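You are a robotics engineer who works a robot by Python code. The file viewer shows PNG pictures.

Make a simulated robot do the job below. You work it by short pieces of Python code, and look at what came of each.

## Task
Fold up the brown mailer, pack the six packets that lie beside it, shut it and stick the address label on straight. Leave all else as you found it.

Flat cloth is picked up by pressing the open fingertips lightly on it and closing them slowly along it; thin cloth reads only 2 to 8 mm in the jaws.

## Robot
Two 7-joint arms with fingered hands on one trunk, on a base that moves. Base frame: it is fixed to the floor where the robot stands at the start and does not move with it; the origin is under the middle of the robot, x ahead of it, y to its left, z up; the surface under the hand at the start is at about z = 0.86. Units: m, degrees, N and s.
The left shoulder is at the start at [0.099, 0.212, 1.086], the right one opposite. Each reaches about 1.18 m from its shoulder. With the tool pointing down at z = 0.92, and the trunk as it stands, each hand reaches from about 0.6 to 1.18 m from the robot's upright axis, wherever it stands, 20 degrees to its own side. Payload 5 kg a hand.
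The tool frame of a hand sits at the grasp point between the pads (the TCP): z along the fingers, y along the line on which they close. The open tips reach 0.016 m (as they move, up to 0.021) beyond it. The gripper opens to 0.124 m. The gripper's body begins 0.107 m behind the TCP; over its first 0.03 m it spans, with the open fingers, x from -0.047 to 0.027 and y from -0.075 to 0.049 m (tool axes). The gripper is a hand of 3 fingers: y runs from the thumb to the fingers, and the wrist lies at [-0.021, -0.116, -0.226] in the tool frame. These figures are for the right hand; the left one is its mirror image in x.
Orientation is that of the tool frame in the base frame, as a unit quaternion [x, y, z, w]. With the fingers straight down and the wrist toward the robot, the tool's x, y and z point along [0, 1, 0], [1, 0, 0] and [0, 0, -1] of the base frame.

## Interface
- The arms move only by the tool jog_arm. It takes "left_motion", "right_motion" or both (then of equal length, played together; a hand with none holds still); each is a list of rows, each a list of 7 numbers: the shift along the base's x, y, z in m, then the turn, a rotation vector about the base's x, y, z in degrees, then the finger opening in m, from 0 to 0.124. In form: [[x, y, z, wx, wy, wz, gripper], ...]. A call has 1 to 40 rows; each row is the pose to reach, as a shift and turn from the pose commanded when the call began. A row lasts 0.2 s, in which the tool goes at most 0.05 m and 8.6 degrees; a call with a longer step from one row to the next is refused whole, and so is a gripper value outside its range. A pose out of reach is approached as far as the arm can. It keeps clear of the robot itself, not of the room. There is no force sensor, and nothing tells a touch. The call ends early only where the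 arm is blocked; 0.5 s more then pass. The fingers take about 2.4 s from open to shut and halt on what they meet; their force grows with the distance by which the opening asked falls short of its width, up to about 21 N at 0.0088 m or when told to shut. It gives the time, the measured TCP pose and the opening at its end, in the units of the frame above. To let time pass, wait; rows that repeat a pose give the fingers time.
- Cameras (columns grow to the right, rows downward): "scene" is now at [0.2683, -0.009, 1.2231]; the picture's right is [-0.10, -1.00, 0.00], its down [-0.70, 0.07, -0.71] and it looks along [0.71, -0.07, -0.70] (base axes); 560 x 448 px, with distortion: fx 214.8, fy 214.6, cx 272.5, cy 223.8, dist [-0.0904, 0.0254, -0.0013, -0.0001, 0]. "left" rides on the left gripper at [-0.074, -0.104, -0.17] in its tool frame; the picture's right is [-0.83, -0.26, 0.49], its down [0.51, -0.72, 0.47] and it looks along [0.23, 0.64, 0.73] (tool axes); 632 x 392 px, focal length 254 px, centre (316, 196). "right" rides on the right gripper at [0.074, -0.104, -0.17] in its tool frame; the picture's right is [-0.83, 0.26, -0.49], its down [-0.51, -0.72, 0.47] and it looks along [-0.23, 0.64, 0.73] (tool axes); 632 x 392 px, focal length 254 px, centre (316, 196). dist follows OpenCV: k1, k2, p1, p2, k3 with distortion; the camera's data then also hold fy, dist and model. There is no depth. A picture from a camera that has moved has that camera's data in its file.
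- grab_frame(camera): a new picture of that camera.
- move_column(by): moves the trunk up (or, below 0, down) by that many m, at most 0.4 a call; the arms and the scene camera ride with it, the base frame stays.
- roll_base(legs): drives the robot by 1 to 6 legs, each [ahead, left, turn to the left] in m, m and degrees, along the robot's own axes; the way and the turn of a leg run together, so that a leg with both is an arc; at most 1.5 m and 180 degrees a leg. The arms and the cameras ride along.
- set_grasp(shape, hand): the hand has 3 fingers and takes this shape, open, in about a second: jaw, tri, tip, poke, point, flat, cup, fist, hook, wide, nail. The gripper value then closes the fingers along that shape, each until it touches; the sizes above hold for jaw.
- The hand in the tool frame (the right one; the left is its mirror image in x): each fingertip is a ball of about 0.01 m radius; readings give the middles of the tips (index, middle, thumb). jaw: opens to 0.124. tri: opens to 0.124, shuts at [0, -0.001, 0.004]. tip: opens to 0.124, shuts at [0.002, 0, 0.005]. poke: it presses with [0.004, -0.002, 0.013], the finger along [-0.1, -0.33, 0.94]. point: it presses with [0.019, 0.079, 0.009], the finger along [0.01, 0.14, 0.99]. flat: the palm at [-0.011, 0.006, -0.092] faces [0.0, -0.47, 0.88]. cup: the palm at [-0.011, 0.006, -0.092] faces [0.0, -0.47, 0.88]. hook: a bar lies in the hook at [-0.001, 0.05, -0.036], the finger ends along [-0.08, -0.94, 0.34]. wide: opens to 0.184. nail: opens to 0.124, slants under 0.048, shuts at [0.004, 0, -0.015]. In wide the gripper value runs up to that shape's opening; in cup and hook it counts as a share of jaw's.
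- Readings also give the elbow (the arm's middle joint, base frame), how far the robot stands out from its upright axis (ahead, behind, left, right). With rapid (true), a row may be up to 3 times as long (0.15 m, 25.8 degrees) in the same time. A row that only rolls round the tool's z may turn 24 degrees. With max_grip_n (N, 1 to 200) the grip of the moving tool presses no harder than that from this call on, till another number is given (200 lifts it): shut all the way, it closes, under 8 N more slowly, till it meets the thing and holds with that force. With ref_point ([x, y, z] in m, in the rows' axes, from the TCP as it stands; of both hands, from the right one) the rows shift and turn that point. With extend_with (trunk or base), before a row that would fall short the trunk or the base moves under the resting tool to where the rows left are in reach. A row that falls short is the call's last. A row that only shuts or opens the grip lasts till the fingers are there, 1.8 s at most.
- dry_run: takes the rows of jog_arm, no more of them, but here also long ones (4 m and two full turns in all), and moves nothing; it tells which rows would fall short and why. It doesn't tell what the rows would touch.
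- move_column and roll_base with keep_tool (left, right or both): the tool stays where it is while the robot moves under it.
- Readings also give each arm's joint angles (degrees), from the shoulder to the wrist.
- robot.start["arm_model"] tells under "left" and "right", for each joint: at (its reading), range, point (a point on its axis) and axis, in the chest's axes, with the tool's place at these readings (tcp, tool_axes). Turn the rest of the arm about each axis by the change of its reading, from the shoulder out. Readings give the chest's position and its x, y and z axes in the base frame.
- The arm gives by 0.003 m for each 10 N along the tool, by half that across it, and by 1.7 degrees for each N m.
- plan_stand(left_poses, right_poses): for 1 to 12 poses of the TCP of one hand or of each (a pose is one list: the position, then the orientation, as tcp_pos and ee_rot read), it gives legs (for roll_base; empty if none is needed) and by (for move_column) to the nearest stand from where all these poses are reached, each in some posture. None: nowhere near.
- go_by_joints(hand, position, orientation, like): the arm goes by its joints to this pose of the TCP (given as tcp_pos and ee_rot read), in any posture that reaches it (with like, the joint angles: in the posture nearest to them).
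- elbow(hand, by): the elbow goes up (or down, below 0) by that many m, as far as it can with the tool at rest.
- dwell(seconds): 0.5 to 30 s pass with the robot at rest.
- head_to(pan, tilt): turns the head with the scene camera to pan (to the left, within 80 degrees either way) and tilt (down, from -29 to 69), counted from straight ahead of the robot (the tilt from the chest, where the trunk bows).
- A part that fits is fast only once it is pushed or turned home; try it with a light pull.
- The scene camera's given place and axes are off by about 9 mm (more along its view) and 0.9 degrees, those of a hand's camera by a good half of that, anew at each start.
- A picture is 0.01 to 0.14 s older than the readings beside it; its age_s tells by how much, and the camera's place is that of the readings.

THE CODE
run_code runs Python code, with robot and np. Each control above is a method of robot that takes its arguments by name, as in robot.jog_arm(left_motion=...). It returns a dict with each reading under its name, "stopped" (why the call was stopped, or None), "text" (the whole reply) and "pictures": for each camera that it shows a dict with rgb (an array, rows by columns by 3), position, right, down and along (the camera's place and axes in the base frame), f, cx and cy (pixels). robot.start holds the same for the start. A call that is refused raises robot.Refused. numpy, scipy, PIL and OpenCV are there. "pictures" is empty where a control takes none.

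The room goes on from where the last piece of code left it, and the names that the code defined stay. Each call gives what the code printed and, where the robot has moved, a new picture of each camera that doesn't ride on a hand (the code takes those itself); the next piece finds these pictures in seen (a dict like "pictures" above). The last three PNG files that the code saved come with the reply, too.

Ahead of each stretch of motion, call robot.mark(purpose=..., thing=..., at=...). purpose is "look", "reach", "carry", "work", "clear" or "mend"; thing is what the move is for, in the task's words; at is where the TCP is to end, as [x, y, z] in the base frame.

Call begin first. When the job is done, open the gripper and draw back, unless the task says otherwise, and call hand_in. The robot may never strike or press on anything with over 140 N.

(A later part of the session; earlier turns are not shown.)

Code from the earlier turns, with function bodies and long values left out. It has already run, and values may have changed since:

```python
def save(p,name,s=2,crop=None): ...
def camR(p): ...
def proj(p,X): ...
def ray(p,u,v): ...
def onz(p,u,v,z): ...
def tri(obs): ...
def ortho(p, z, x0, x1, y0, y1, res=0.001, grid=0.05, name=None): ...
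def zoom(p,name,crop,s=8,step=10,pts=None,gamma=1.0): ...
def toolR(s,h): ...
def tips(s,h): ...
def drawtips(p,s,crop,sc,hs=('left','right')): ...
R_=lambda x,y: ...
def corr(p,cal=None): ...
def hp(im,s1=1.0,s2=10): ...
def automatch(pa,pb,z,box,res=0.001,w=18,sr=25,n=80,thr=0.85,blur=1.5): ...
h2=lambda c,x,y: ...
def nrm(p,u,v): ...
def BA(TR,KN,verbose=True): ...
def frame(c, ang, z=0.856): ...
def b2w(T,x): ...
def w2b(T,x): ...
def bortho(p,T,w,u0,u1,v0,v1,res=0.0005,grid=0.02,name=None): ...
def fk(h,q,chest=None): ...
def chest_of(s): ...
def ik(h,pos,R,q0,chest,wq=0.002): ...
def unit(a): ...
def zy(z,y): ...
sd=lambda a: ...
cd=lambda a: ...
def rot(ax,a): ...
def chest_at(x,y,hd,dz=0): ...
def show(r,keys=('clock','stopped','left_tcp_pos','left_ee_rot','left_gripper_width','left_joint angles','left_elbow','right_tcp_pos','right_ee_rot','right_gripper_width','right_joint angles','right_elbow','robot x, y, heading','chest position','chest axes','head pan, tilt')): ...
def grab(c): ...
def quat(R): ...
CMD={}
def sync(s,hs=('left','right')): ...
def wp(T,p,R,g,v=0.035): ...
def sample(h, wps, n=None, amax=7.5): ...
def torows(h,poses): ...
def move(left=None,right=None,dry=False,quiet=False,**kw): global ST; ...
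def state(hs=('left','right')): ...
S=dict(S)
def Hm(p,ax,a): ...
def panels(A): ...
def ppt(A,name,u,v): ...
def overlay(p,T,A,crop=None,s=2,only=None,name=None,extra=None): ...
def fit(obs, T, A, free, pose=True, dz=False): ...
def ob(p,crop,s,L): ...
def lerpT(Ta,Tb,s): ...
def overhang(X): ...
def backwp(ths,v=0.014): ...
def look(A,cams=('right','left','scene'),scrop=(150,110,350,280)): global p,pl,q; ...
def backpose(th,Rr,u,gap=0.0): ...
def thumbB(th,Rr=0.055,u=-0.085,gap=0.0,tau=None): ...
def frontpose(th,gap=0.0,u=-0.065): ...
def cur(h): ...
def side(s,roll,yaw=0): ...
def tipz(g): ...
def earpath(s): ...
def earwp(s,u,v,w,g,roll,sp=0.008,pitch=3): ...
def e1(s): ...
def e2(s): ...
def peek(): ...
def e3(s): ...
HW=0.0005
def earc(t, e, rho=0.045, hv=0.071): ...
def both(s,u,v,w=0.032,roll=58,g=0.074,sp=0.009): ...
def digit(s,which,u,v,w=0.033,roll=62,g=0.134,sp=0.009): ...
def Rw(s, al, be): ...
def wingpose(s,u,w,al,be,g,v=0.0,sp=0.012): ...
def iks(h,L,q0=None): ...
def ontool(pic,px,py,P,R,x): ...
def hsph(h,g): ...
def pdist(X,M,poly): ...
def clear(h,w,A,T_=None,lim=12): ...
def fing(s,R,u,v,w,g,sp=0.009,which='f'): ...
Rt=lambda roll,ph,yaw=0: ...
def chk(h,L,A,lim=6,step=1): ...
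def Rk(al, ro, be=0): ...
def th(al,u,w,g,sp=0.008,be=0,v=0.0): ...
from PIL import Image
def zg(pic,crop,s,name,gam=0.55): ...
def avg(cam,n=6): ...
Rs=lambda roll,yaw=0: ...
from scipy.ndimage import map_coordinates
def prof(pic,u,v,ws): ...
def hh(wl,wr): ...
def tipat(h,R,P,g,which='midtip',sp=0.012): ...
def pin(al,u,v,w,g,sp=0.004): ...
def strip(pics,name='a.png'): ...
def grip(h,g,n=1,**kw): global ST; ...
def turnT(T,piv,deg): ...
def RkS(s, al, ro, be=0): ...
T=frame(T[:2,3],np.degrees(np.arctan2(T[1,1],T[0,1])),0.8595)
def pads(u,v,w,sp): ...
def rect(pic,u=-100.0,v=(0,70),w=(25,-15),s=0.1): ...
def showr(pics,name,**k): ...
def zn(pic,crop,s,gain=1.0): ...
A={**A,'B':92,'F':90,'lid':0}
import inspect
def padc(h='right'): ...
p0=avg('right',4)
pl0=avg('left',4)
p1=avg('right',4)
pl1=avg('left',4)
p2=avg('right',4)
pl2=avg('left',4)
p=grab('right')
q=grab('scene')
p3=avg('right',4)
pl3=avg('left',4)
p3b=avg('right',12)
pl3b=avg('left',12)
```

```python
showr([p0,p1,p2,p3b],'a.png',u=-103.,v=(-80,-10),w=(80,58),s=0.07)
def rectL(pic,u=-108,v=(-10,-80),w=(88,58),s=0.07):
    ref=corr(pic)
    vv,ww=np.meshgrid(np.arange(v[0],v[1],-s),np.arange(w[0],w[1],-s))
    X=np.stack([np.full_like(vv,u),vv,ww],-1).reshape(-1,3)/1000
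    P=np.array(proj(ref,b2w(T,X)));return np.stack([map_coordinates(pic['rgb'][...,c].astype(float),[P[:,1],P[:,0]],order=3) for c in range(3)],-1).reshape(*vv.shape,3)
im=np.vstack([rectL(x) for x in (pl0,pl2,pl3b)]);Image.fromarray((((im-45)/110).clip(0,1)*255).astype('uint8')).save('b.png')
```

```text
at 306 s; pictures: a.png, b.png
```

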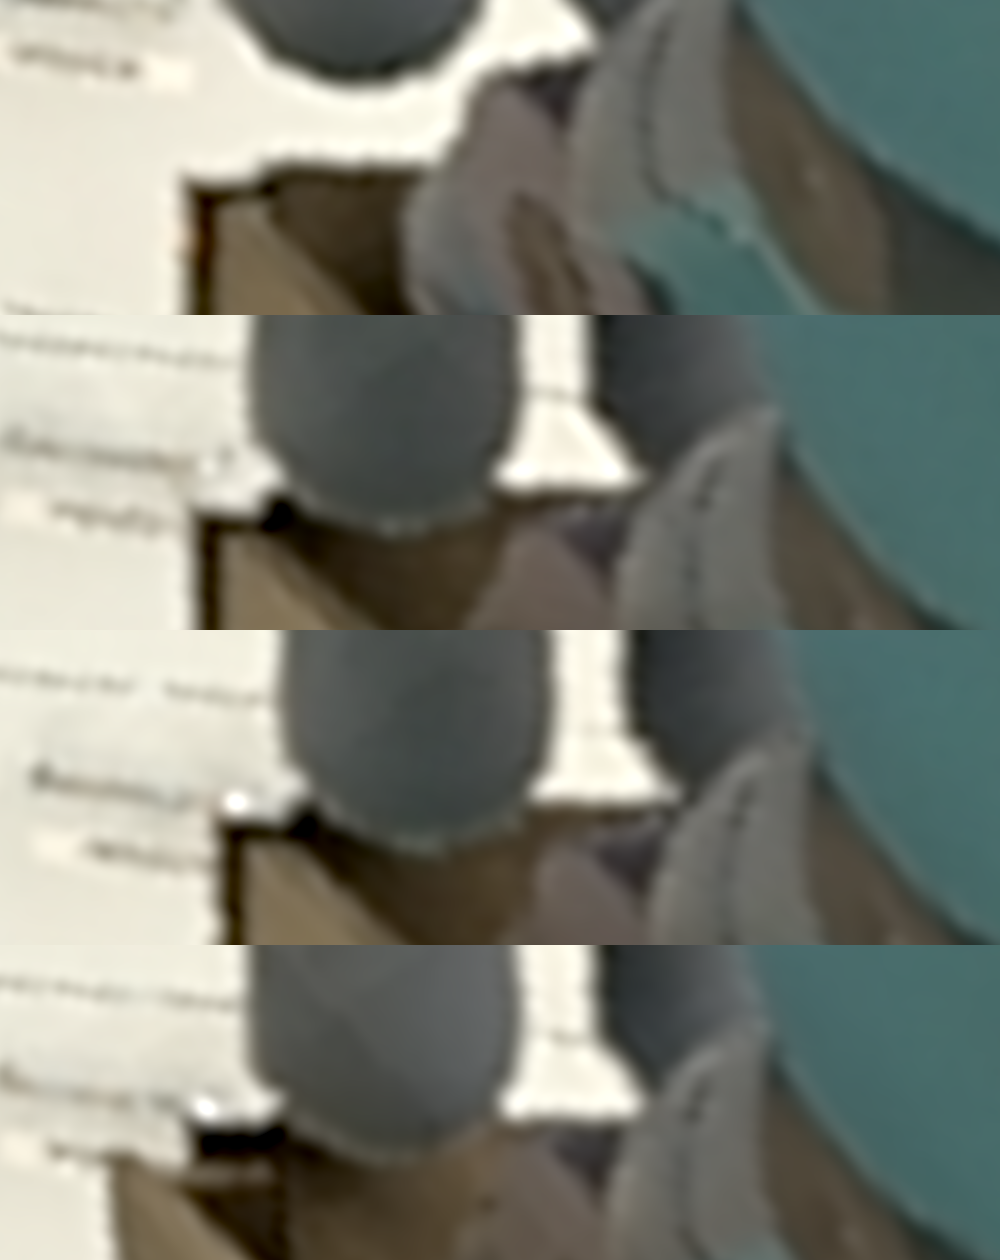

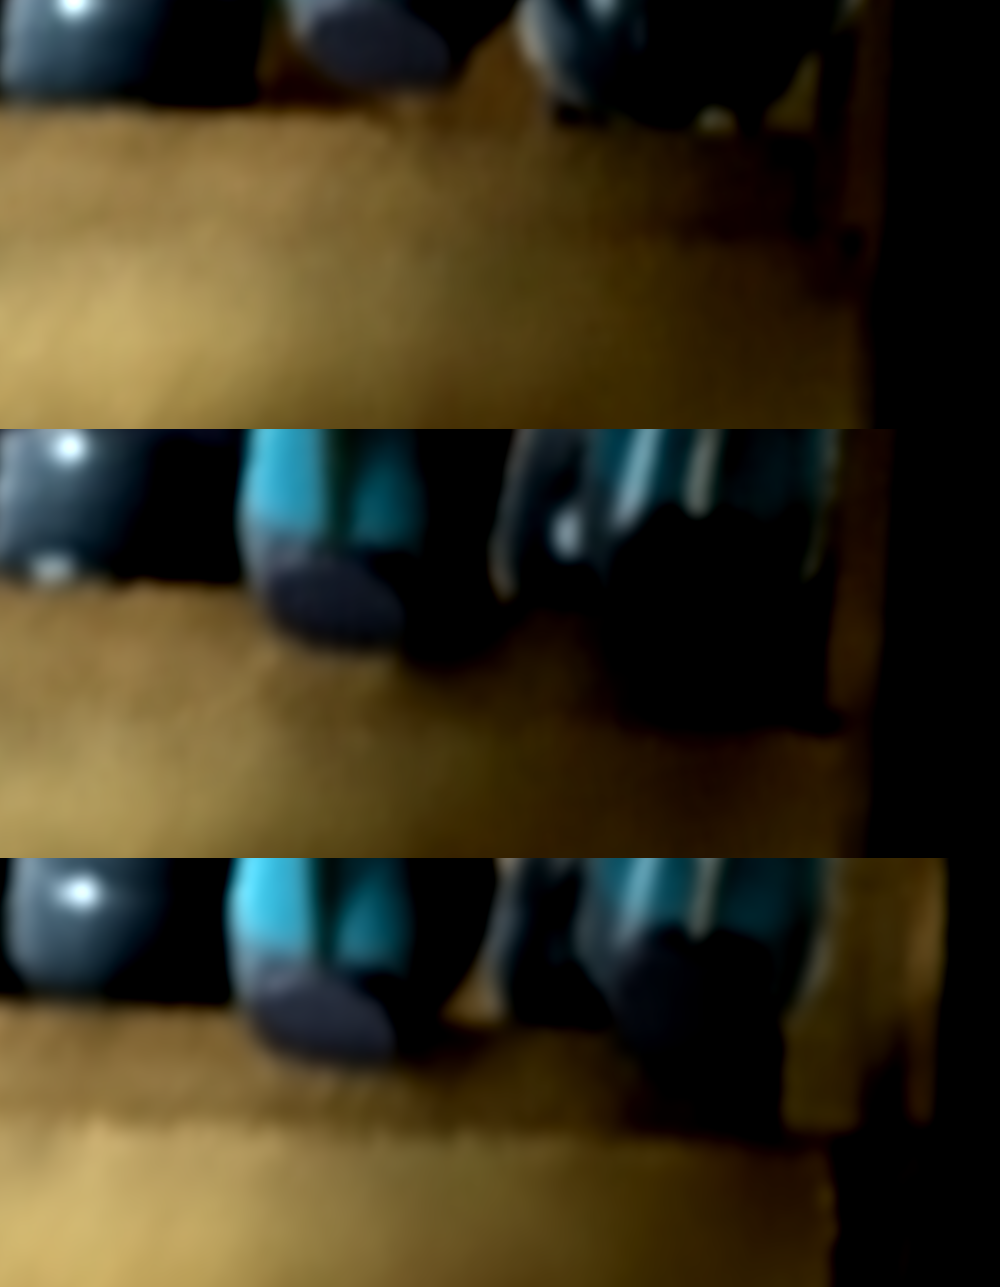

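```python
cl,Rl=cur('left');print(cl*1000)
w1=wp(T,cl+[-0.003,0,-0.008],Rl,0.022,0.0015)
print(hh(w1,CMD['right']),clear('left',w1,A,lim=5))
r=move(left=[w1]);state(['right'])
p4=avg('right',6);pl4=avg('left',4)
showr([p2,p3b,p4],'b.png',v=(-15,75),w=(17,-12),s=0.08)
showr([p2,p3b,p4],'a.png',u=-103.,v=(-80,-10),w=(80,58),s=0.07)
```

```text
[-106.05618615    6.3108023    31.90913194]
('idx0', 'mid1', 6) {'iL': ('idxtip', 3), 'table': ('thtip', 4)}
left t 308.1 tcp(box) [-107.6    3.7   27. ] err [ 1.4 -2.6  3.1] [ 0.2 -0.1  0.1] w 0.0222 q [75.4, 24.6, -27.4, 90.1, 82.6, -85.9, -47.2] elb [0.2235, 0.5625, 0.8869]
   tips(box) [[-87.7, -5.1, 27.0], [-85.3, 19.1, 28.6], [-125.7, 4.9, 20.0]] tool [[-0.0085, 0.0195, 0.0049], [0.0157, 0.0218, 0.0039], [0.0009, -0.0193, 0.0024]]
right t 308.1 tcp(box) [-88.3 -46.4  72.2] err [ 0.3 -0.7  8.7] [0.3 0.5 0.1] w 0.0066 q [117.8, 42.4, -105.1, 92.6, 2.0, 41.3, 71.2] elb [0.5457, -0.2838, 1.149]
   tips(box) [[-103.7, -54.0, 77.5], [-99.5, -30.7, 78.6], [-80.2, -45.7, 61.6]] tool [[0.0079, 0.0148, 0.0062], [-0.0156, 0.0124, 0.0042], [-0.0005, -0.0132, 0.0021]]
at 308 s; pictures: scene, b.png, a.png
```

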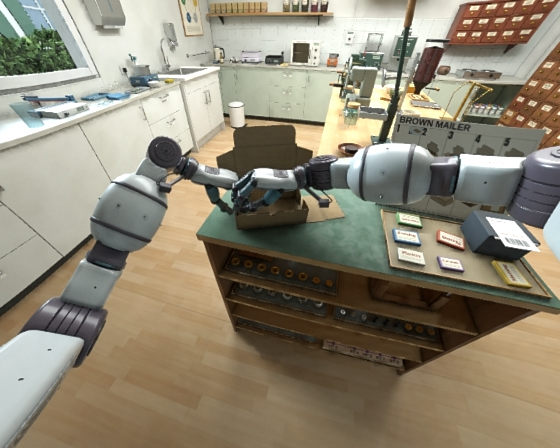

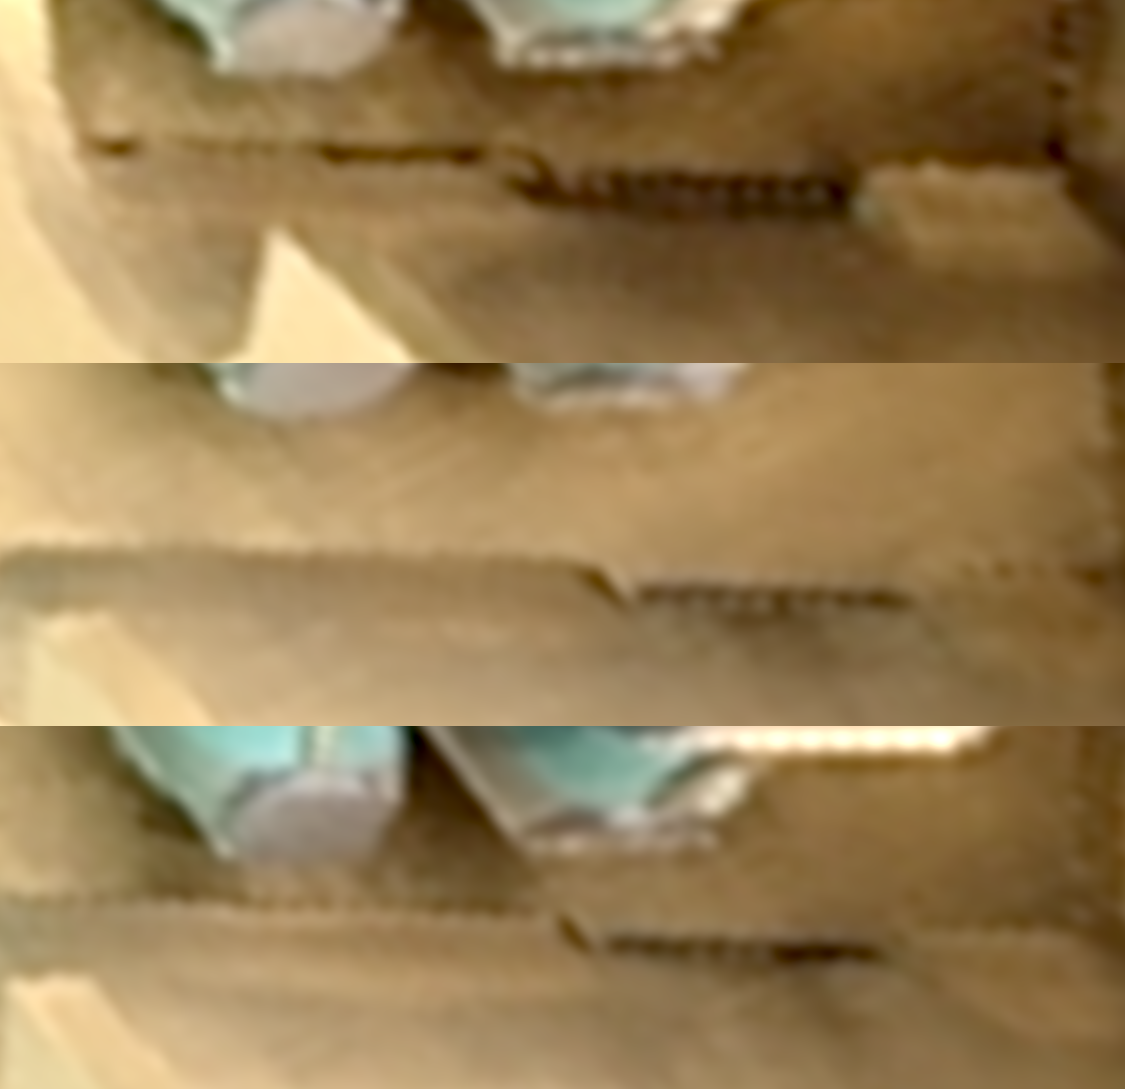

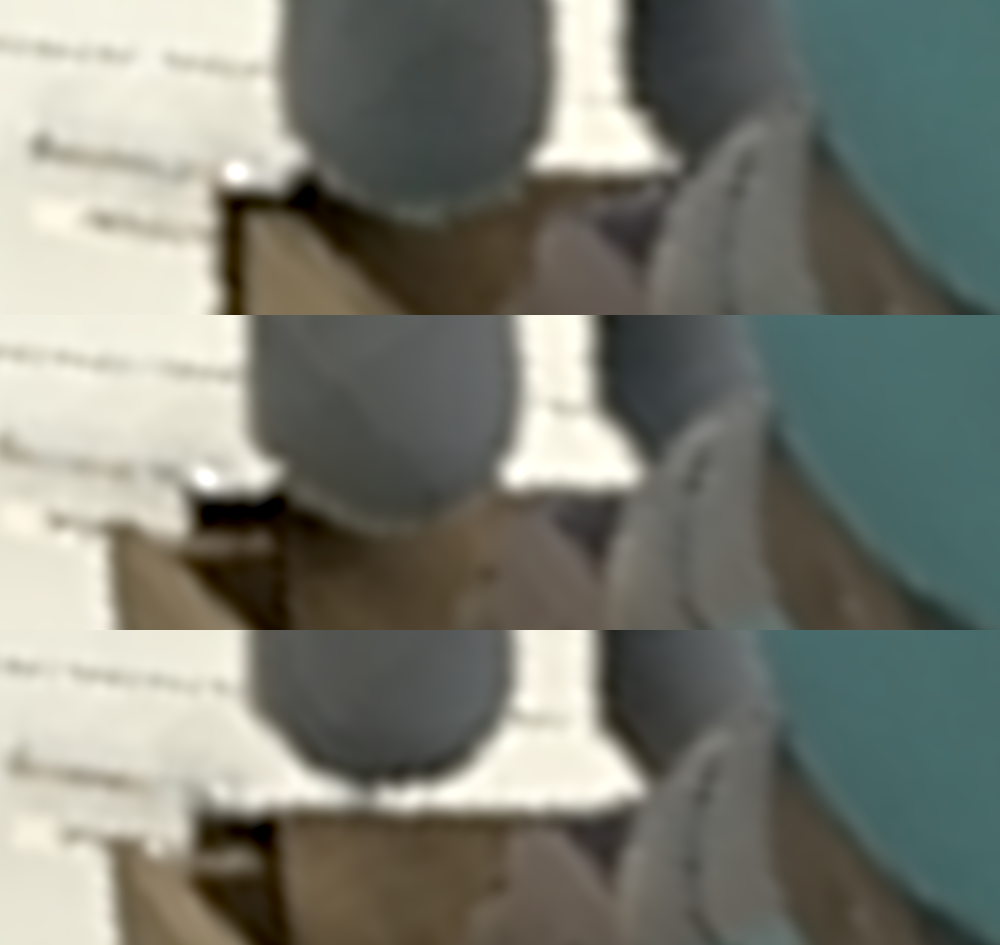

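```python
cl,Rl=cur('left')
r=move(left=[wp(T,cl+[-0.002,0,0.0],Rl,0.022,0.0007)]);state(['right'])
print([l for l in r['text'].split('\n') if l.split(':')[0] not in S])
p5=avg('right',6);pl5=avg('left',4)
showr([p2,p4,p5],'b.png',v=(-15,75),w=(17,-12),s=0.08)
showr([p2,p4,p5],'a.png',u=-103.,v=(-80,-10),w=(80,58),s=0.07)
```

```text
left t 309.2 tcp(box) [-108.2    3.6   26.9] err [ 2.8 -2.8  3. ] [ 0.1  0.  -0.1] w 0.0216 q [75.4, 24.7, -27.3, 90.0, 82.6, -86.0, -47.3] elb [0.2225, 0.5661, 0.8851]
   tips(box) [[-87.8, -5.4, 27.8], [-87.1, 17.8, 26.7], [-126.4, 4.8, 19.9]] tool [[-0.0086, 0.0202, 0.0041], [0.0147, 0.0202, 0.0053], [0.0009, -0.0193, 0.0024]]
right t 309.2 tcp(box) [-89.  -47.8  73.7] err [-0.3 -2.  10.2] [0.4 0.5 0.3] w 0.0057 q [117.9, 42.5, -105.2, 92.7, 2.0, 41.2, 71.2] elb [0.5416, -0.284, 1.1509]
   tips(box) [[-101.4, -55.9, 76.7], [-100.7, -31.7, 79.5], [-80.8, -47.1, 63.1]] tool [[0.0084, 0.0112, 0.0058], [-0.0159, 0.0124, 0.005], [-0.0005, -0.0132, 0.0021]]
[]
at 309 s; pictures: scene, b.png, a.png
```

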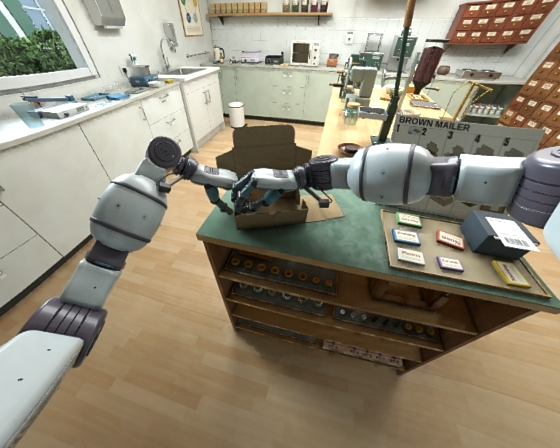

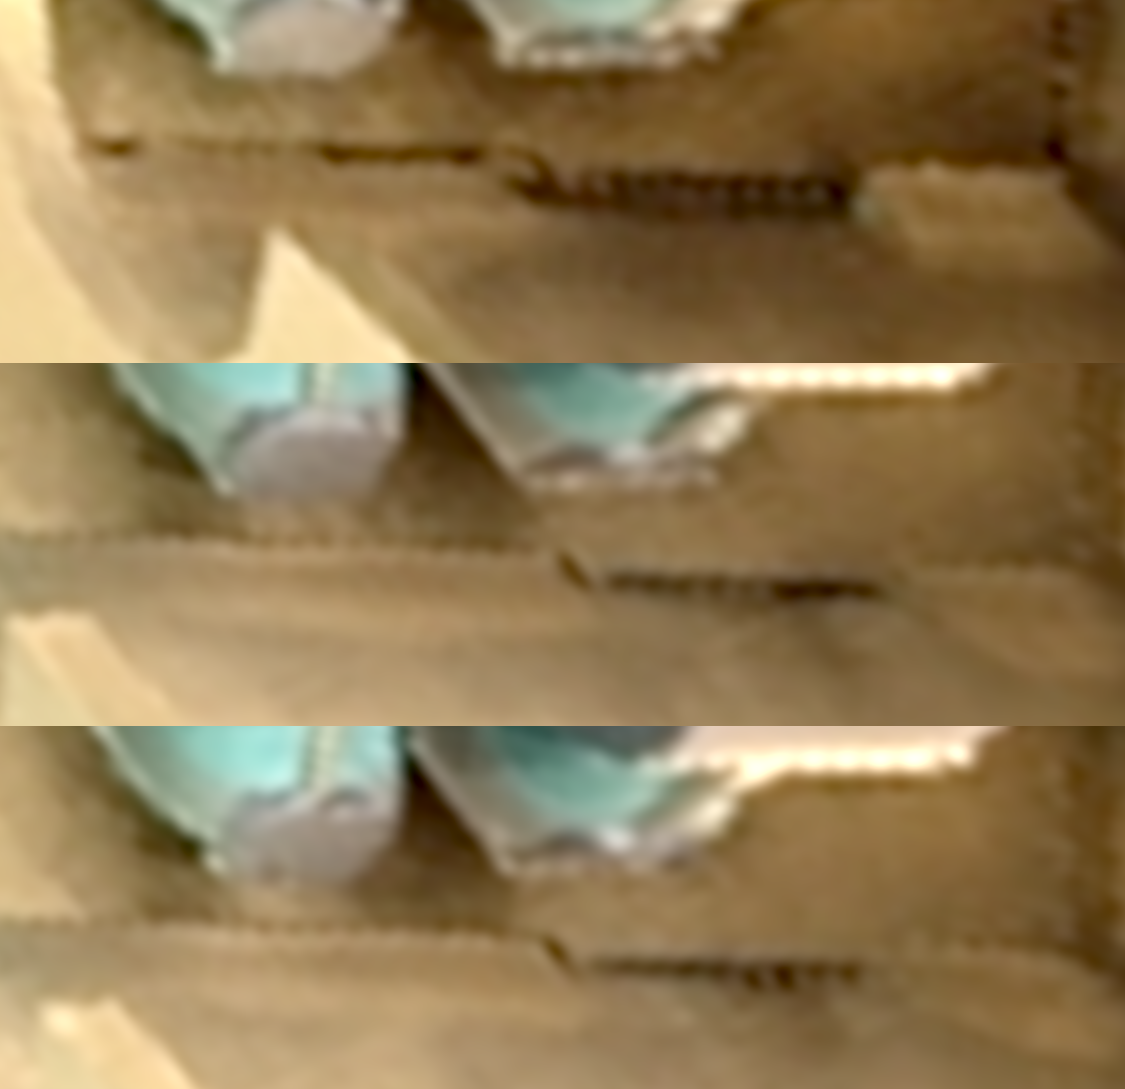

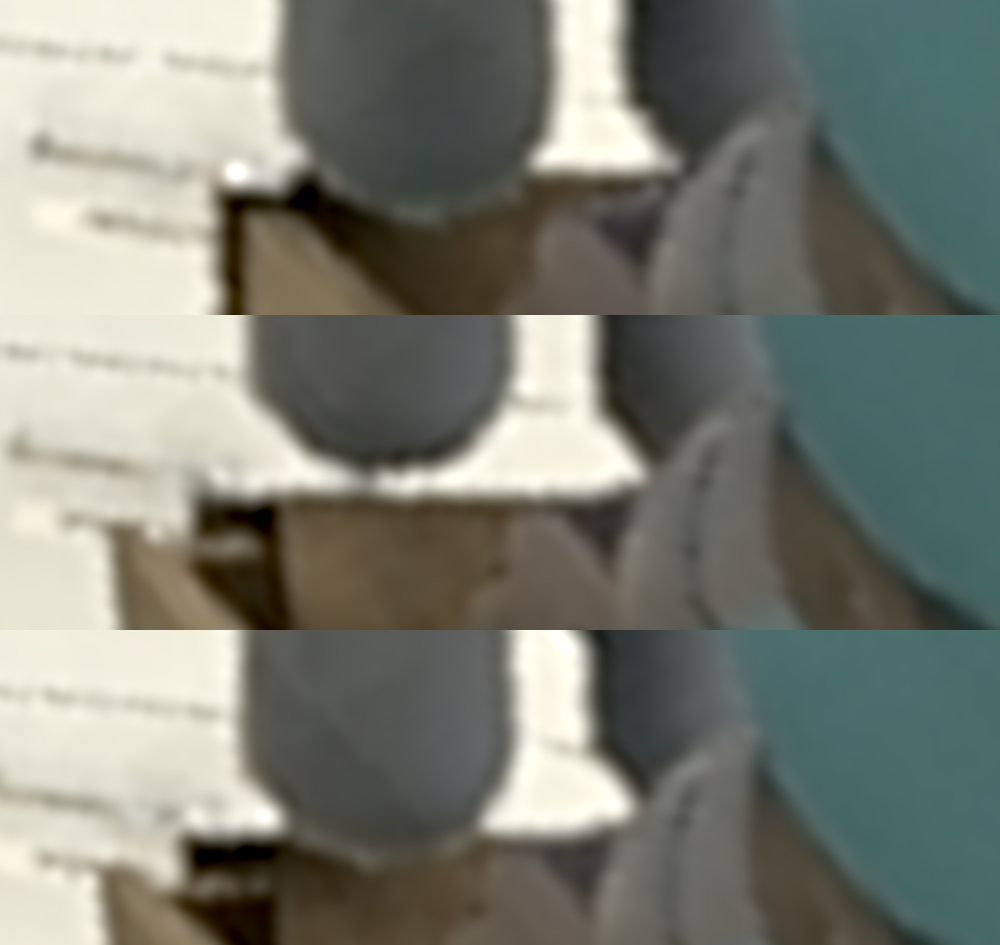

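```python
q5=avg('scene',6)
import cv2
def shift(a,b,crop):
    x0,y0,x1,y1=crop;A_=a['rgb'][y0:y1,x0:x1].astype('float32').mean(2);B_=b['rgb'][y0:y1,x0:x1].astype('float32').mean(2)
    M=np.eye(2,3,dtype='float32');cc,M=cv2.findTransformECC(A_,B_,M,cv2.MOTION_TRANSLATION,(3,200,1e-6),None,1);return M[:,2].round(2),round(cc,3)
for nm,cr in (('FL corner',(230,220,250,234)),('wing',(325,205,350,222)),('FR',(295,212,315,226)),('tablecorner',(190,225,215,250)),('tray',(380,205,440,275))):
    print(nm,shift(q,q5,cr))
strip([pl2,pl3b,pl4,pl5],'a.png')
```

```text
FL corner (array([-0.17, -0.16], dtype=float32), 0.965)
wing (array([-0.63,  0.07], dtype=float32), 0.952)
FR (array([0.01, 0.15], dtype=float32), 0.985)
tablecorner (array([-0.01, -0.02], dtype=float32), 0.999)
tray (array([-0.3, -0.1], dtype=float32), 0.991)
[(86.6, -1.8), (77.4, 6.4), (50.0, -0.7), (4.2, -1.4)] | [(86.8, 0.8), (82.2, -4.4), (71.0, -0.8), (67.2, 1.7), (2.2, -1.9)] | 
[(86.0, 0.9), (82.4, -1.2), (80.0, -1.0), (77.6, 5.2), (69.2, 2.0), (50.2, -0.7), (48.4, -0.7), (46.8, -0.7), (44.8, -0.7)] | [(88.2, -0.8), (83.0, -3.3), (68.4, 2.4), (2.6, -1.4)] | 
[(84.0, -1.5), (81.4, -0.9), (79.2, -1.0), (76.2, 6.1), (68.6, 2.5), (33.2, -0.9), (2.4, 0.9)] | [(88.8, 2.6), (87.4, -3.0), (81.6, -4.6), (69.4, -1.8), (67.4, 3.8), (1.2, -1.6)] | 
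[(83.4, -1.8), (79.6, -0.9), (76.0, 6.7), (72.8, 0.7), (68.4, 2.5), (33.8, -0.8), (30.2, -0.8), (2.4, 0.9)] | [(86.6, -1.1), (84.0, 1.0), (81.6, -4.2), (70.6, -0.8), (67.2, 3.4), (1.0, -1.9)] |
at 309 s; pictures: a.png
```

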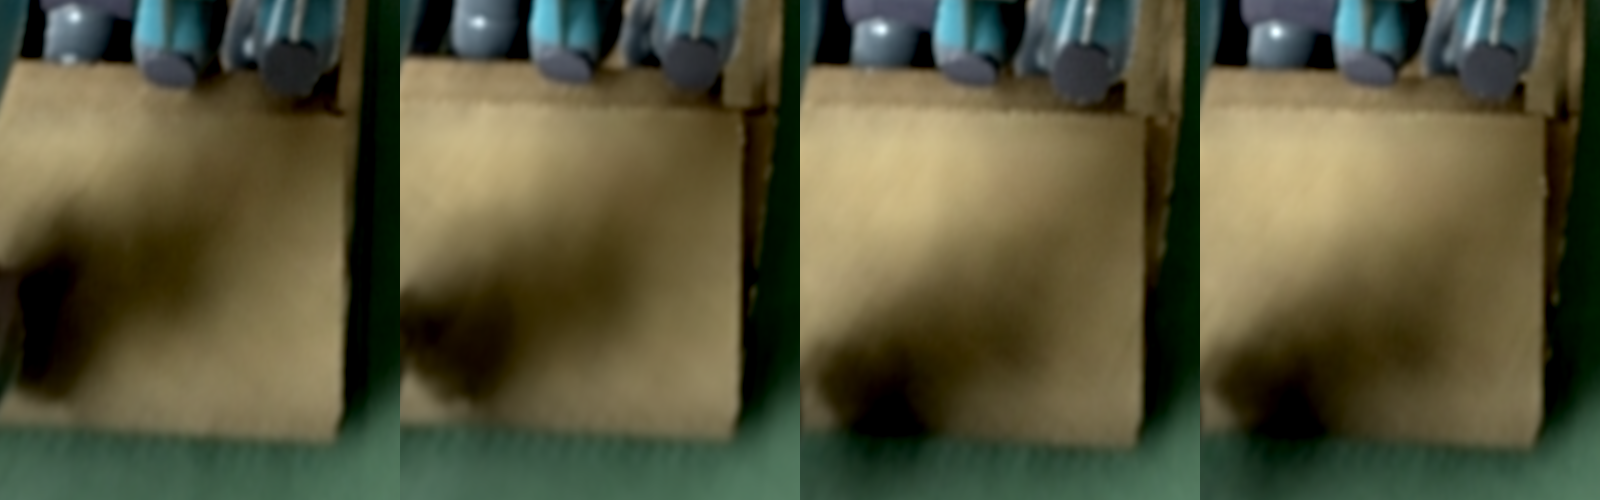

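```python
cl,Rl=cur('left');cr,Rr=cur('right')
r=move(left=[wp(T,[-0.1085,0.0055,0.0235],Rl,0.015,0.001),wp(T,[-0.1065,0.0055,0.0225],Rl,0.007,0.0008)],right=[wp(T,cr+[0,0,0.003],Rr,0.004,0.001),wp(T,cr+[0,0,0.003],Rr,0.004,0.001)])
print([l for l in r['text'].split('\n') if l.split(':')[0] not in S])
p6=avg('right',6);pl6=avg('left',4)
showr([p2,p5,p6],'b.png',v=(-15,75),w=(17,-12),s=0.08)
showr([p2,p5,p6],'c.png',u=-103.,v=(-80,-10),w=(80,58),s=0.07)
strip([pl2,pl5,pl6],'a.png')
```

```text
left t 311.0 tcp(box) [-107.1    4.2   25.1] err [-0.6 -1.3  2.6] [0.2 0.  0. ] w 0.0187 q [75.3, 24.6, -27.4, 90.2, 82.5, -85.8, -47.2] elb [0.2243, 0.5612, 0.8842]
   tips(box) [[-88.0, -4.0, 25.2], [-86.5, 18.1, 26.0], [-116.7, 3.4, 21.2]] tool [[-0.0079, 0.0187, 0.0045], [0.0142, 0.0199, 0.0041], [-0.001, -0.0103, 0.0014]]
right t 311.0 tcp(box) [-89.1 -45.2  73.2] err [-0.5  0.5  6.7] [0.2 0.3 0. ] w 0.0056 q [118.0, 42.5, -105.2, 92.7, 2.0, 41.0, 71.4] elb [0.5394, -0.2875, 1.15]
   tips(box) [[-101.6, -53.2, 76.2], [-99.9, -31.1, 77.6], [-80.9, -44.5, 62.7]] tool [[0.0084, 0.0112, 0.0058], [-0.0138, 0.0108, 0.0052], [-0.0005, -0.0132, 0.0021]]
[]
[(86.6, -1.8), (77.4, 6.4), (50.0, -0.7), (4.2, -1.4)] | [(86.8, 0.8), (82.2, -4.4), (71.0, -0.8), (67.2, 1.7), (2.2, -1.9)] | 
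[(83.4, -1.8), (79.6, -0.9), (76.0, 6.7), (72.8, 0.7), (68.4, 2.5), (33.8, -0.8), (30.2, -0.8), (2.4, 0.9)] | [(86.6, -1.1), (84.0, 1.0), (81.6, -4.2), (70.6, -0.8), (67.2, 3.4), (1.0, -1.9)] | 
[(82.4, -1.7), (78.8, -1.0), (75.6, 5.9), (68.0, 2.7), (44.6, -0.9), (37.0, -0.8), (2.8, -0.8)] | [(86.6, -1.1), (81.6, -4.5), (70.2, -1.1), (67.2, 3.7), (0.8, -1.8)] |
at 311 s; pictures: scene, b.png, c.png, a.png
```

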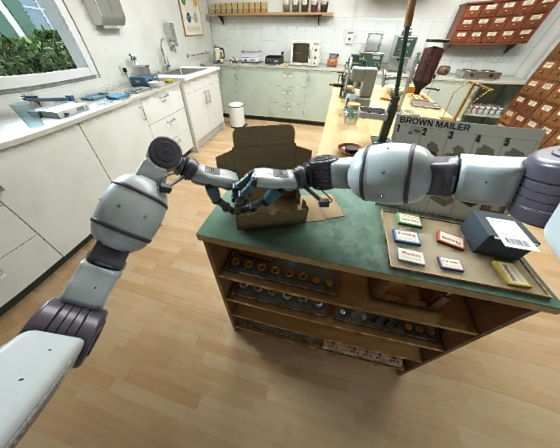

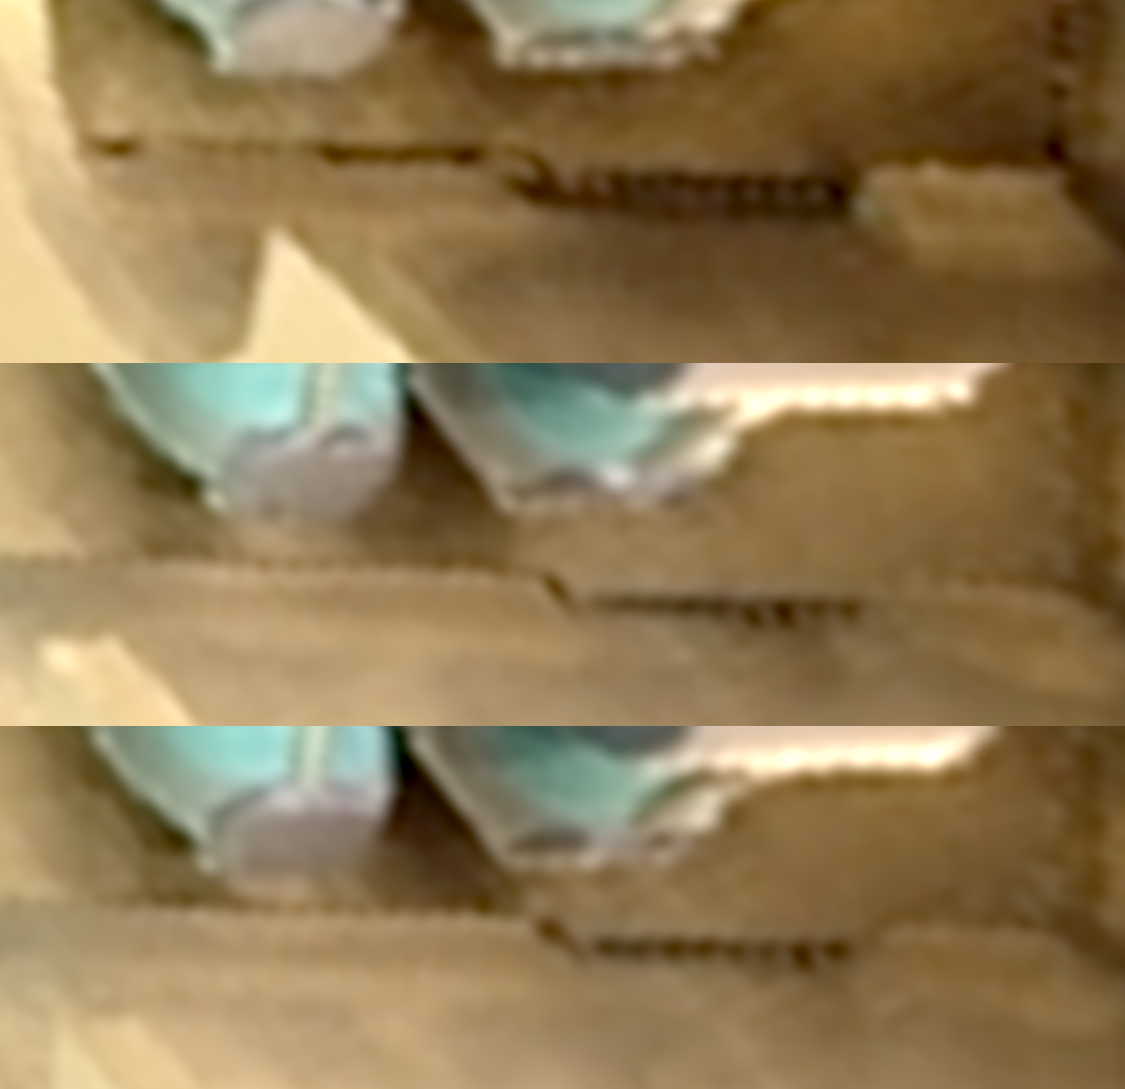

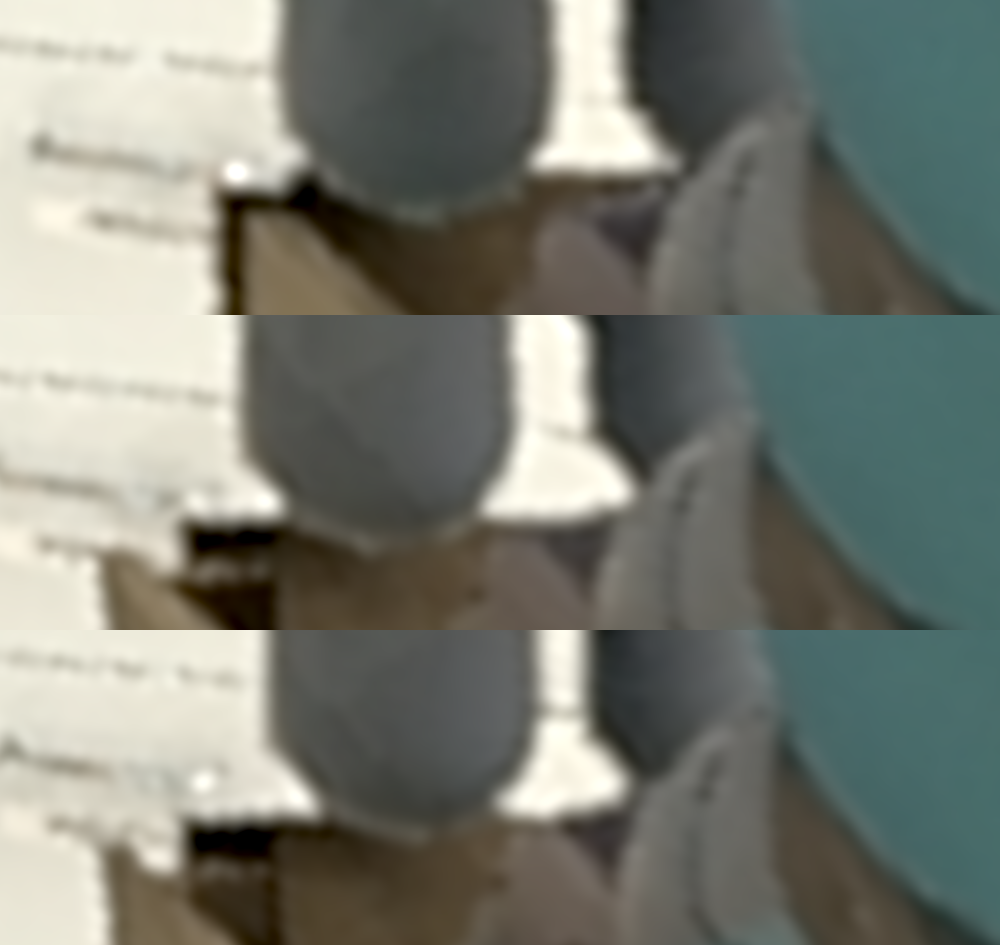

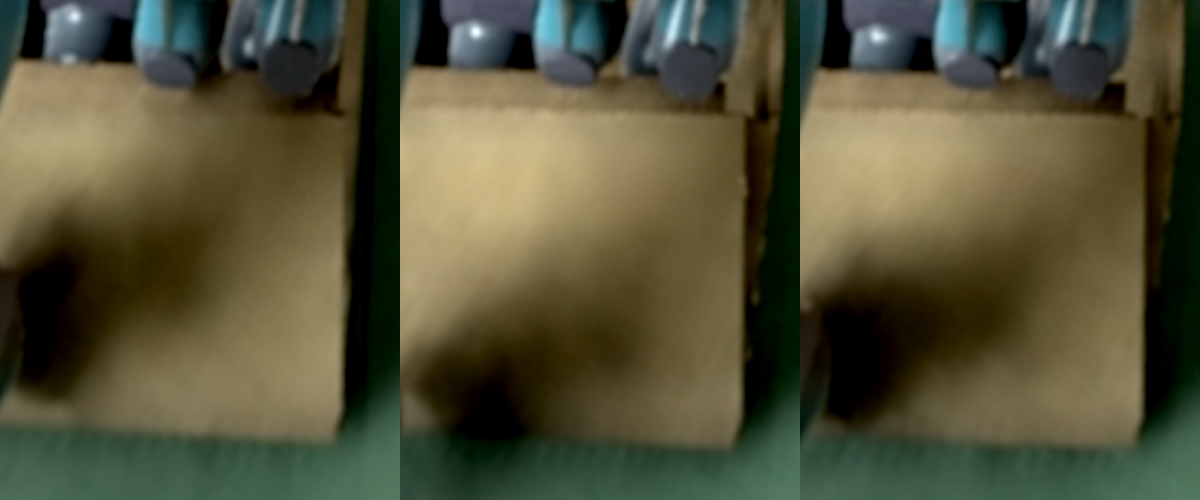

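```python
cl,Rl=cur('left');cr,Rr=cur('right')
r=move(right=[wp(T,cr+[0,0,0.004],Rr,0.004,0.002)],quiet=True)
r=grip('left',0.0,3,max_grip_n=14);state(['right'])
print([l for l in r['text'].split('\n') if l.split(':')[0] not in S])
p7=avg('right',6);pl7=avg('left',4)
showr([p2,p6,p7],'b.png',v=(-15,75),w=(17,-12),s=0.08)
showr([p2,p6,p7],'c.png',u=-103.,v=(-80,-10),w=(80,58),s=0.07)
strip([pl2,pl6,pl7],'a.png')
```

```text
left t 312.8 tcp(box) [-107.     4.4   25.2] err [-0.5 -1.1  2.7] [0.1 0.  0.1] w 0.016 q [75.4, 24.6, -27.4, 90.2, 82.5, -85.9, -47.1] elb [0.2243, 0.5612, 0.8842]
   tips(box) [[-88.8, -5.4, 24.8], [-87.9, 19.3, 25.7], [-116.2, 3.7, 22.3]] tool [[-0.0095, 0.0177, 0.0048], [0.0152, 0.0184, 0.0041], [-0.0009, -0.0096, 0.0006]]
right t 312.8 tcp(box) [-89.1 -47.1  74. ] err [-0.4 -1.3  3.5] [0.1 0.1 0.2] w 0.0057 q [118.3, 42.5, -105.5, 92.9, 1.7, 41.0, 71.9] elb [0.5402, -0.285, 1.1503]
   tips(box) [[-101.8, -54.7, 78.6], [-99.6, -31.8, 79.3], [-80.8, -46.4, 63.5]] tool [[0.0079, 0.0124, 0.0048], [-0.0151, 0.0112, 0.0044], [-0.0005, -0.0132, 0.0021]]
[]
[(86.6, -1.8), (77.4, 6.4), (50.0, -0.7), (4.2, -1.4)] | [(86.8, 0.8), (82.2, -4.4), (71.0, -0.8), (67.2, 1.7), (2.2, -1.9)] | 
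[(82.4, -1.7), (78.8, -1.0), (75.6, 5.9), (68.0, 2.7), (44.6, -0.9), (37.0, -0.8), (2.8, -0.8)] | [(86.6, -1.1), (81.6, -4.5), (70.2, -1.1), (67.2, 3.7), (0.8, -1.8)] | 
[(88.8, -0.9), (81.4, -2.6), (75.8, 5.7), (68.2, 2.3), (45.6, -0.9), (42.0, -0.7), (37.6, -0.8), (2.6, -1.1)] | [(82.0, -5.3), (70.2, -0.9), (67.4, 3.4), (1.4, -1.5)] |
at 313 s; pictures: scene, b.png, c.png, a.png
```

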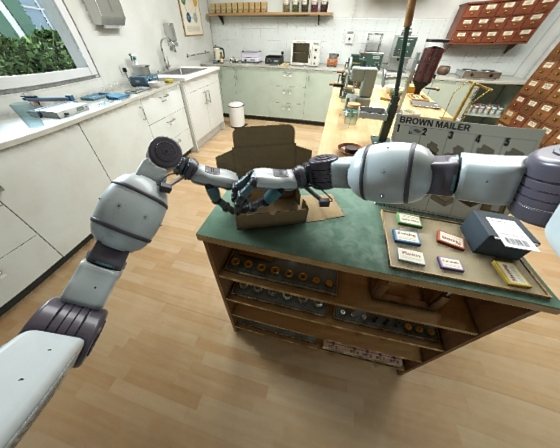

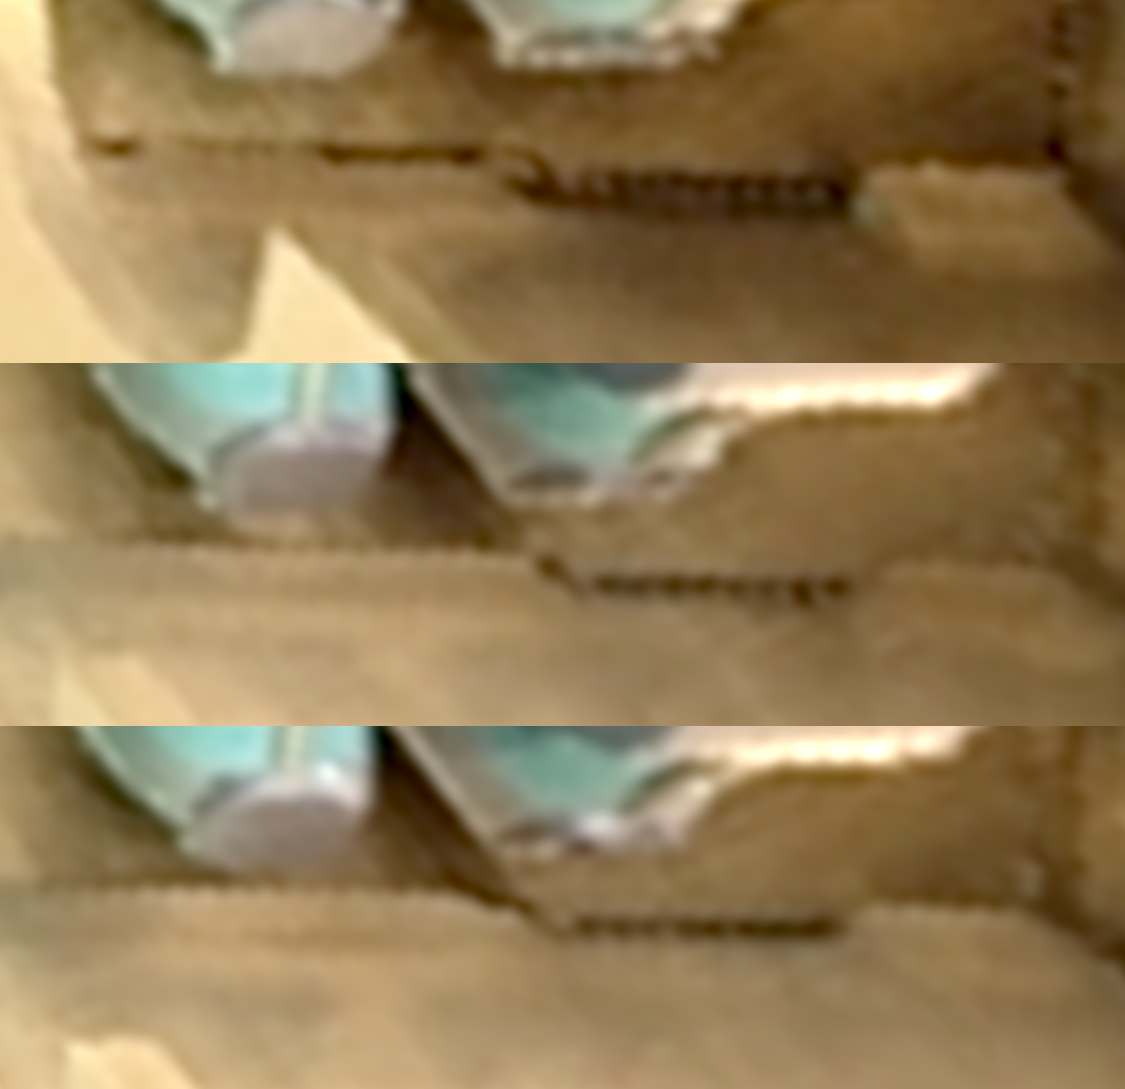

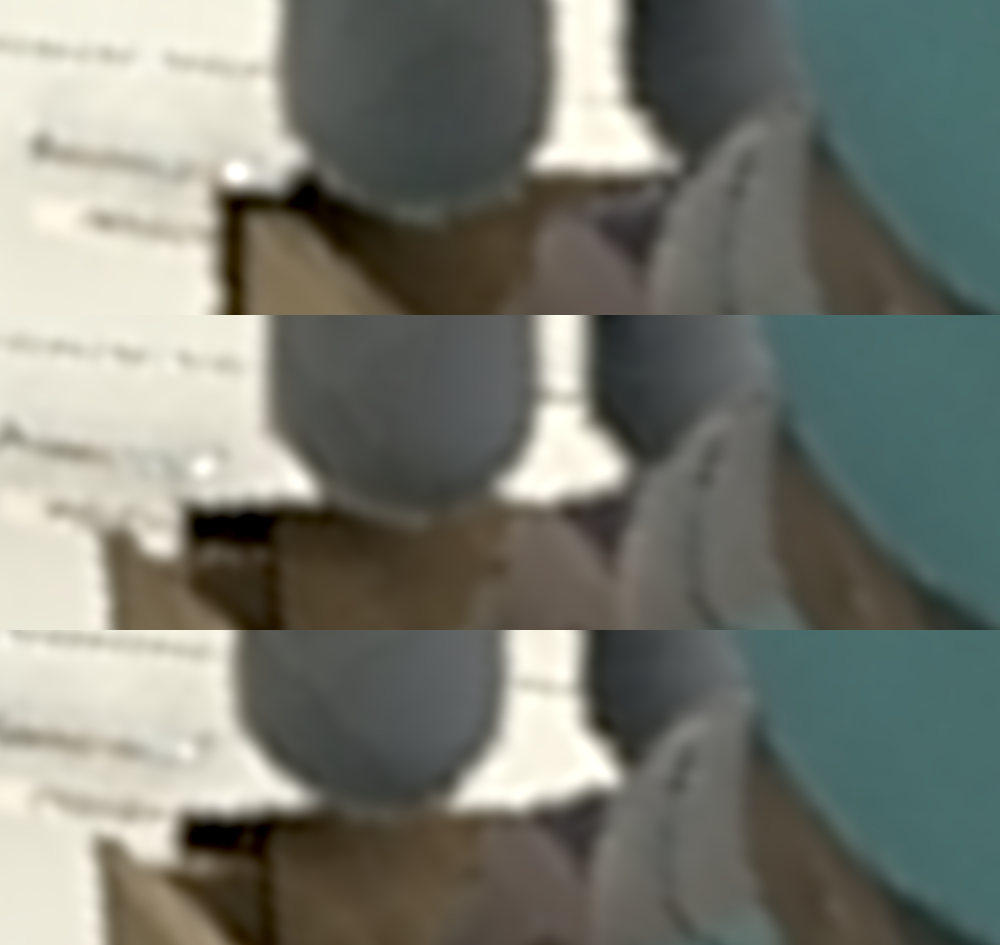

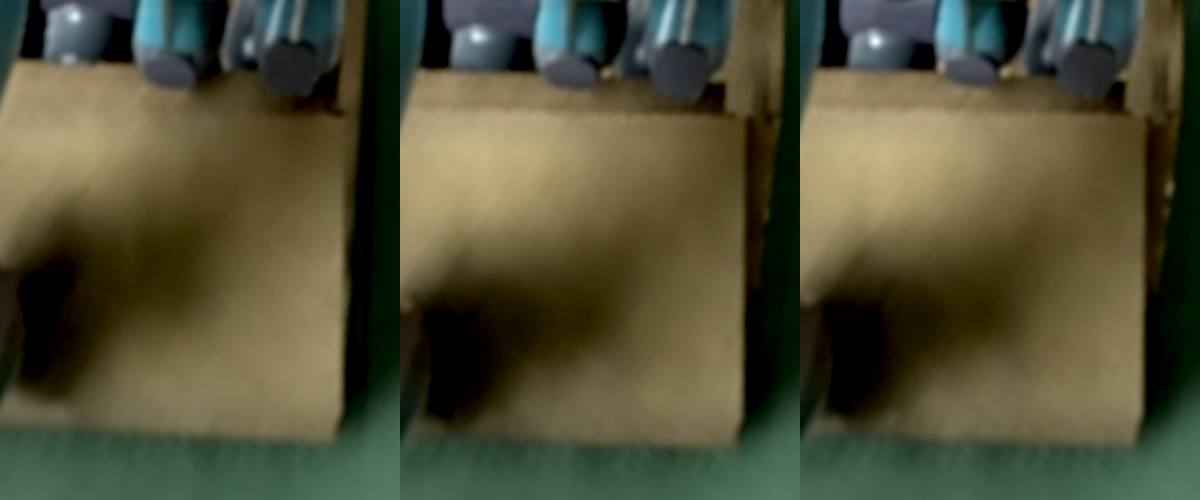

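```python
cl,Rl=cur('left');cr,Rr=cur('right')
r=move(right=[wp(T,cr+[-0.0025,0,0.0],Rr,0.004,0.0008)]);state(['left'])
print([l for l in r['text'].split('\n') if l.split(':')[0] not in S])
p8=avg('right',6);pl8=avg('left',4)
showr([p2,p7,p8],'b.png',v=(-15,75),w=(17,-12),s=0.08)
showr([p2,p7,p8],'c.png',u=-103.,v=(-80,-10),w=(80,58),s=0.07)
strip([pl2,pl7,pl8],'a.png')
```

```text
right t 313.8 tcp(box) [-90.3 -46.7  74.3] err [ 0.9 -0.9  3.8] [0.  0.  0.2] w 0.0058 q [118.4, 42.4, -105.5, 92.9, 1.7, 40.8, 72.1] elb [0.5434, -0.2853, 1.1542]
   tips(box) [[-102.4, -54.7, 78.1], [-100.1, -31.6, 79.1], [-82.1, -46.0, 63.8]] tool [[0.0083, 0.0115, 0.0049], [-0.0149, 0.0104, 0.0042], [-0.0005, -0.0132, 0.0021]]
left t 313.8 tcp(box) [-107.     4.2   24.9] err [-0.5 -1.3  2.4] [0.1 0.  0.1] w 0.0127 q [75.3, 24.6, -27.4, 90.2, 82.5, -85.9, -47.1] elb [0.2243, 0.5612, 0.8842]
   tips(box) [[-90.6, -5.0, 23.4], [-89.5, 18.7, 24.8], [-115.6, 3.8, 21.3]] tool [[-0.0089, 0.0157, 0.0054], [0.0148, 0.0167, 0.0043], [-0.0005, -0.0092, 0.0014]]
[]
[(86.6, -1.8), (77.4, 6.4), (50.0, -0.7), (4.2, -1.4)] | [(86.8, 0.8), (82.2, -4.4), (71.0, -0.8), (67.2, 1.7), (2.2, -1.9)] | 
[(88.8, -0.9), (81.4, -2.6), (75.8, 5.7), (68.2, 2.3), (45.6, -0.9), (42.0, -0.7), (37.6, -0.8), (2.6, -1.1)] | [(82.0, -5.3), (70.2, -0.9), (67.4, 3.4), (1.4, -1.5)] | 
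[(89.4, 3.2), (87.2, -1.0), (79.4, -2.6), (76.0, 6.1), (68.4, 2.8), (49.2, -0.7), (45.2, -0.9), (43.2, -0.8)] | [(89.4, 1.2), (86.4, -0.8), (81.8, -4.1), (67.6, 2.8), (2.2, -1.7)] |
at 314 s; pictures: scene, b.png, c.png, a.png
```

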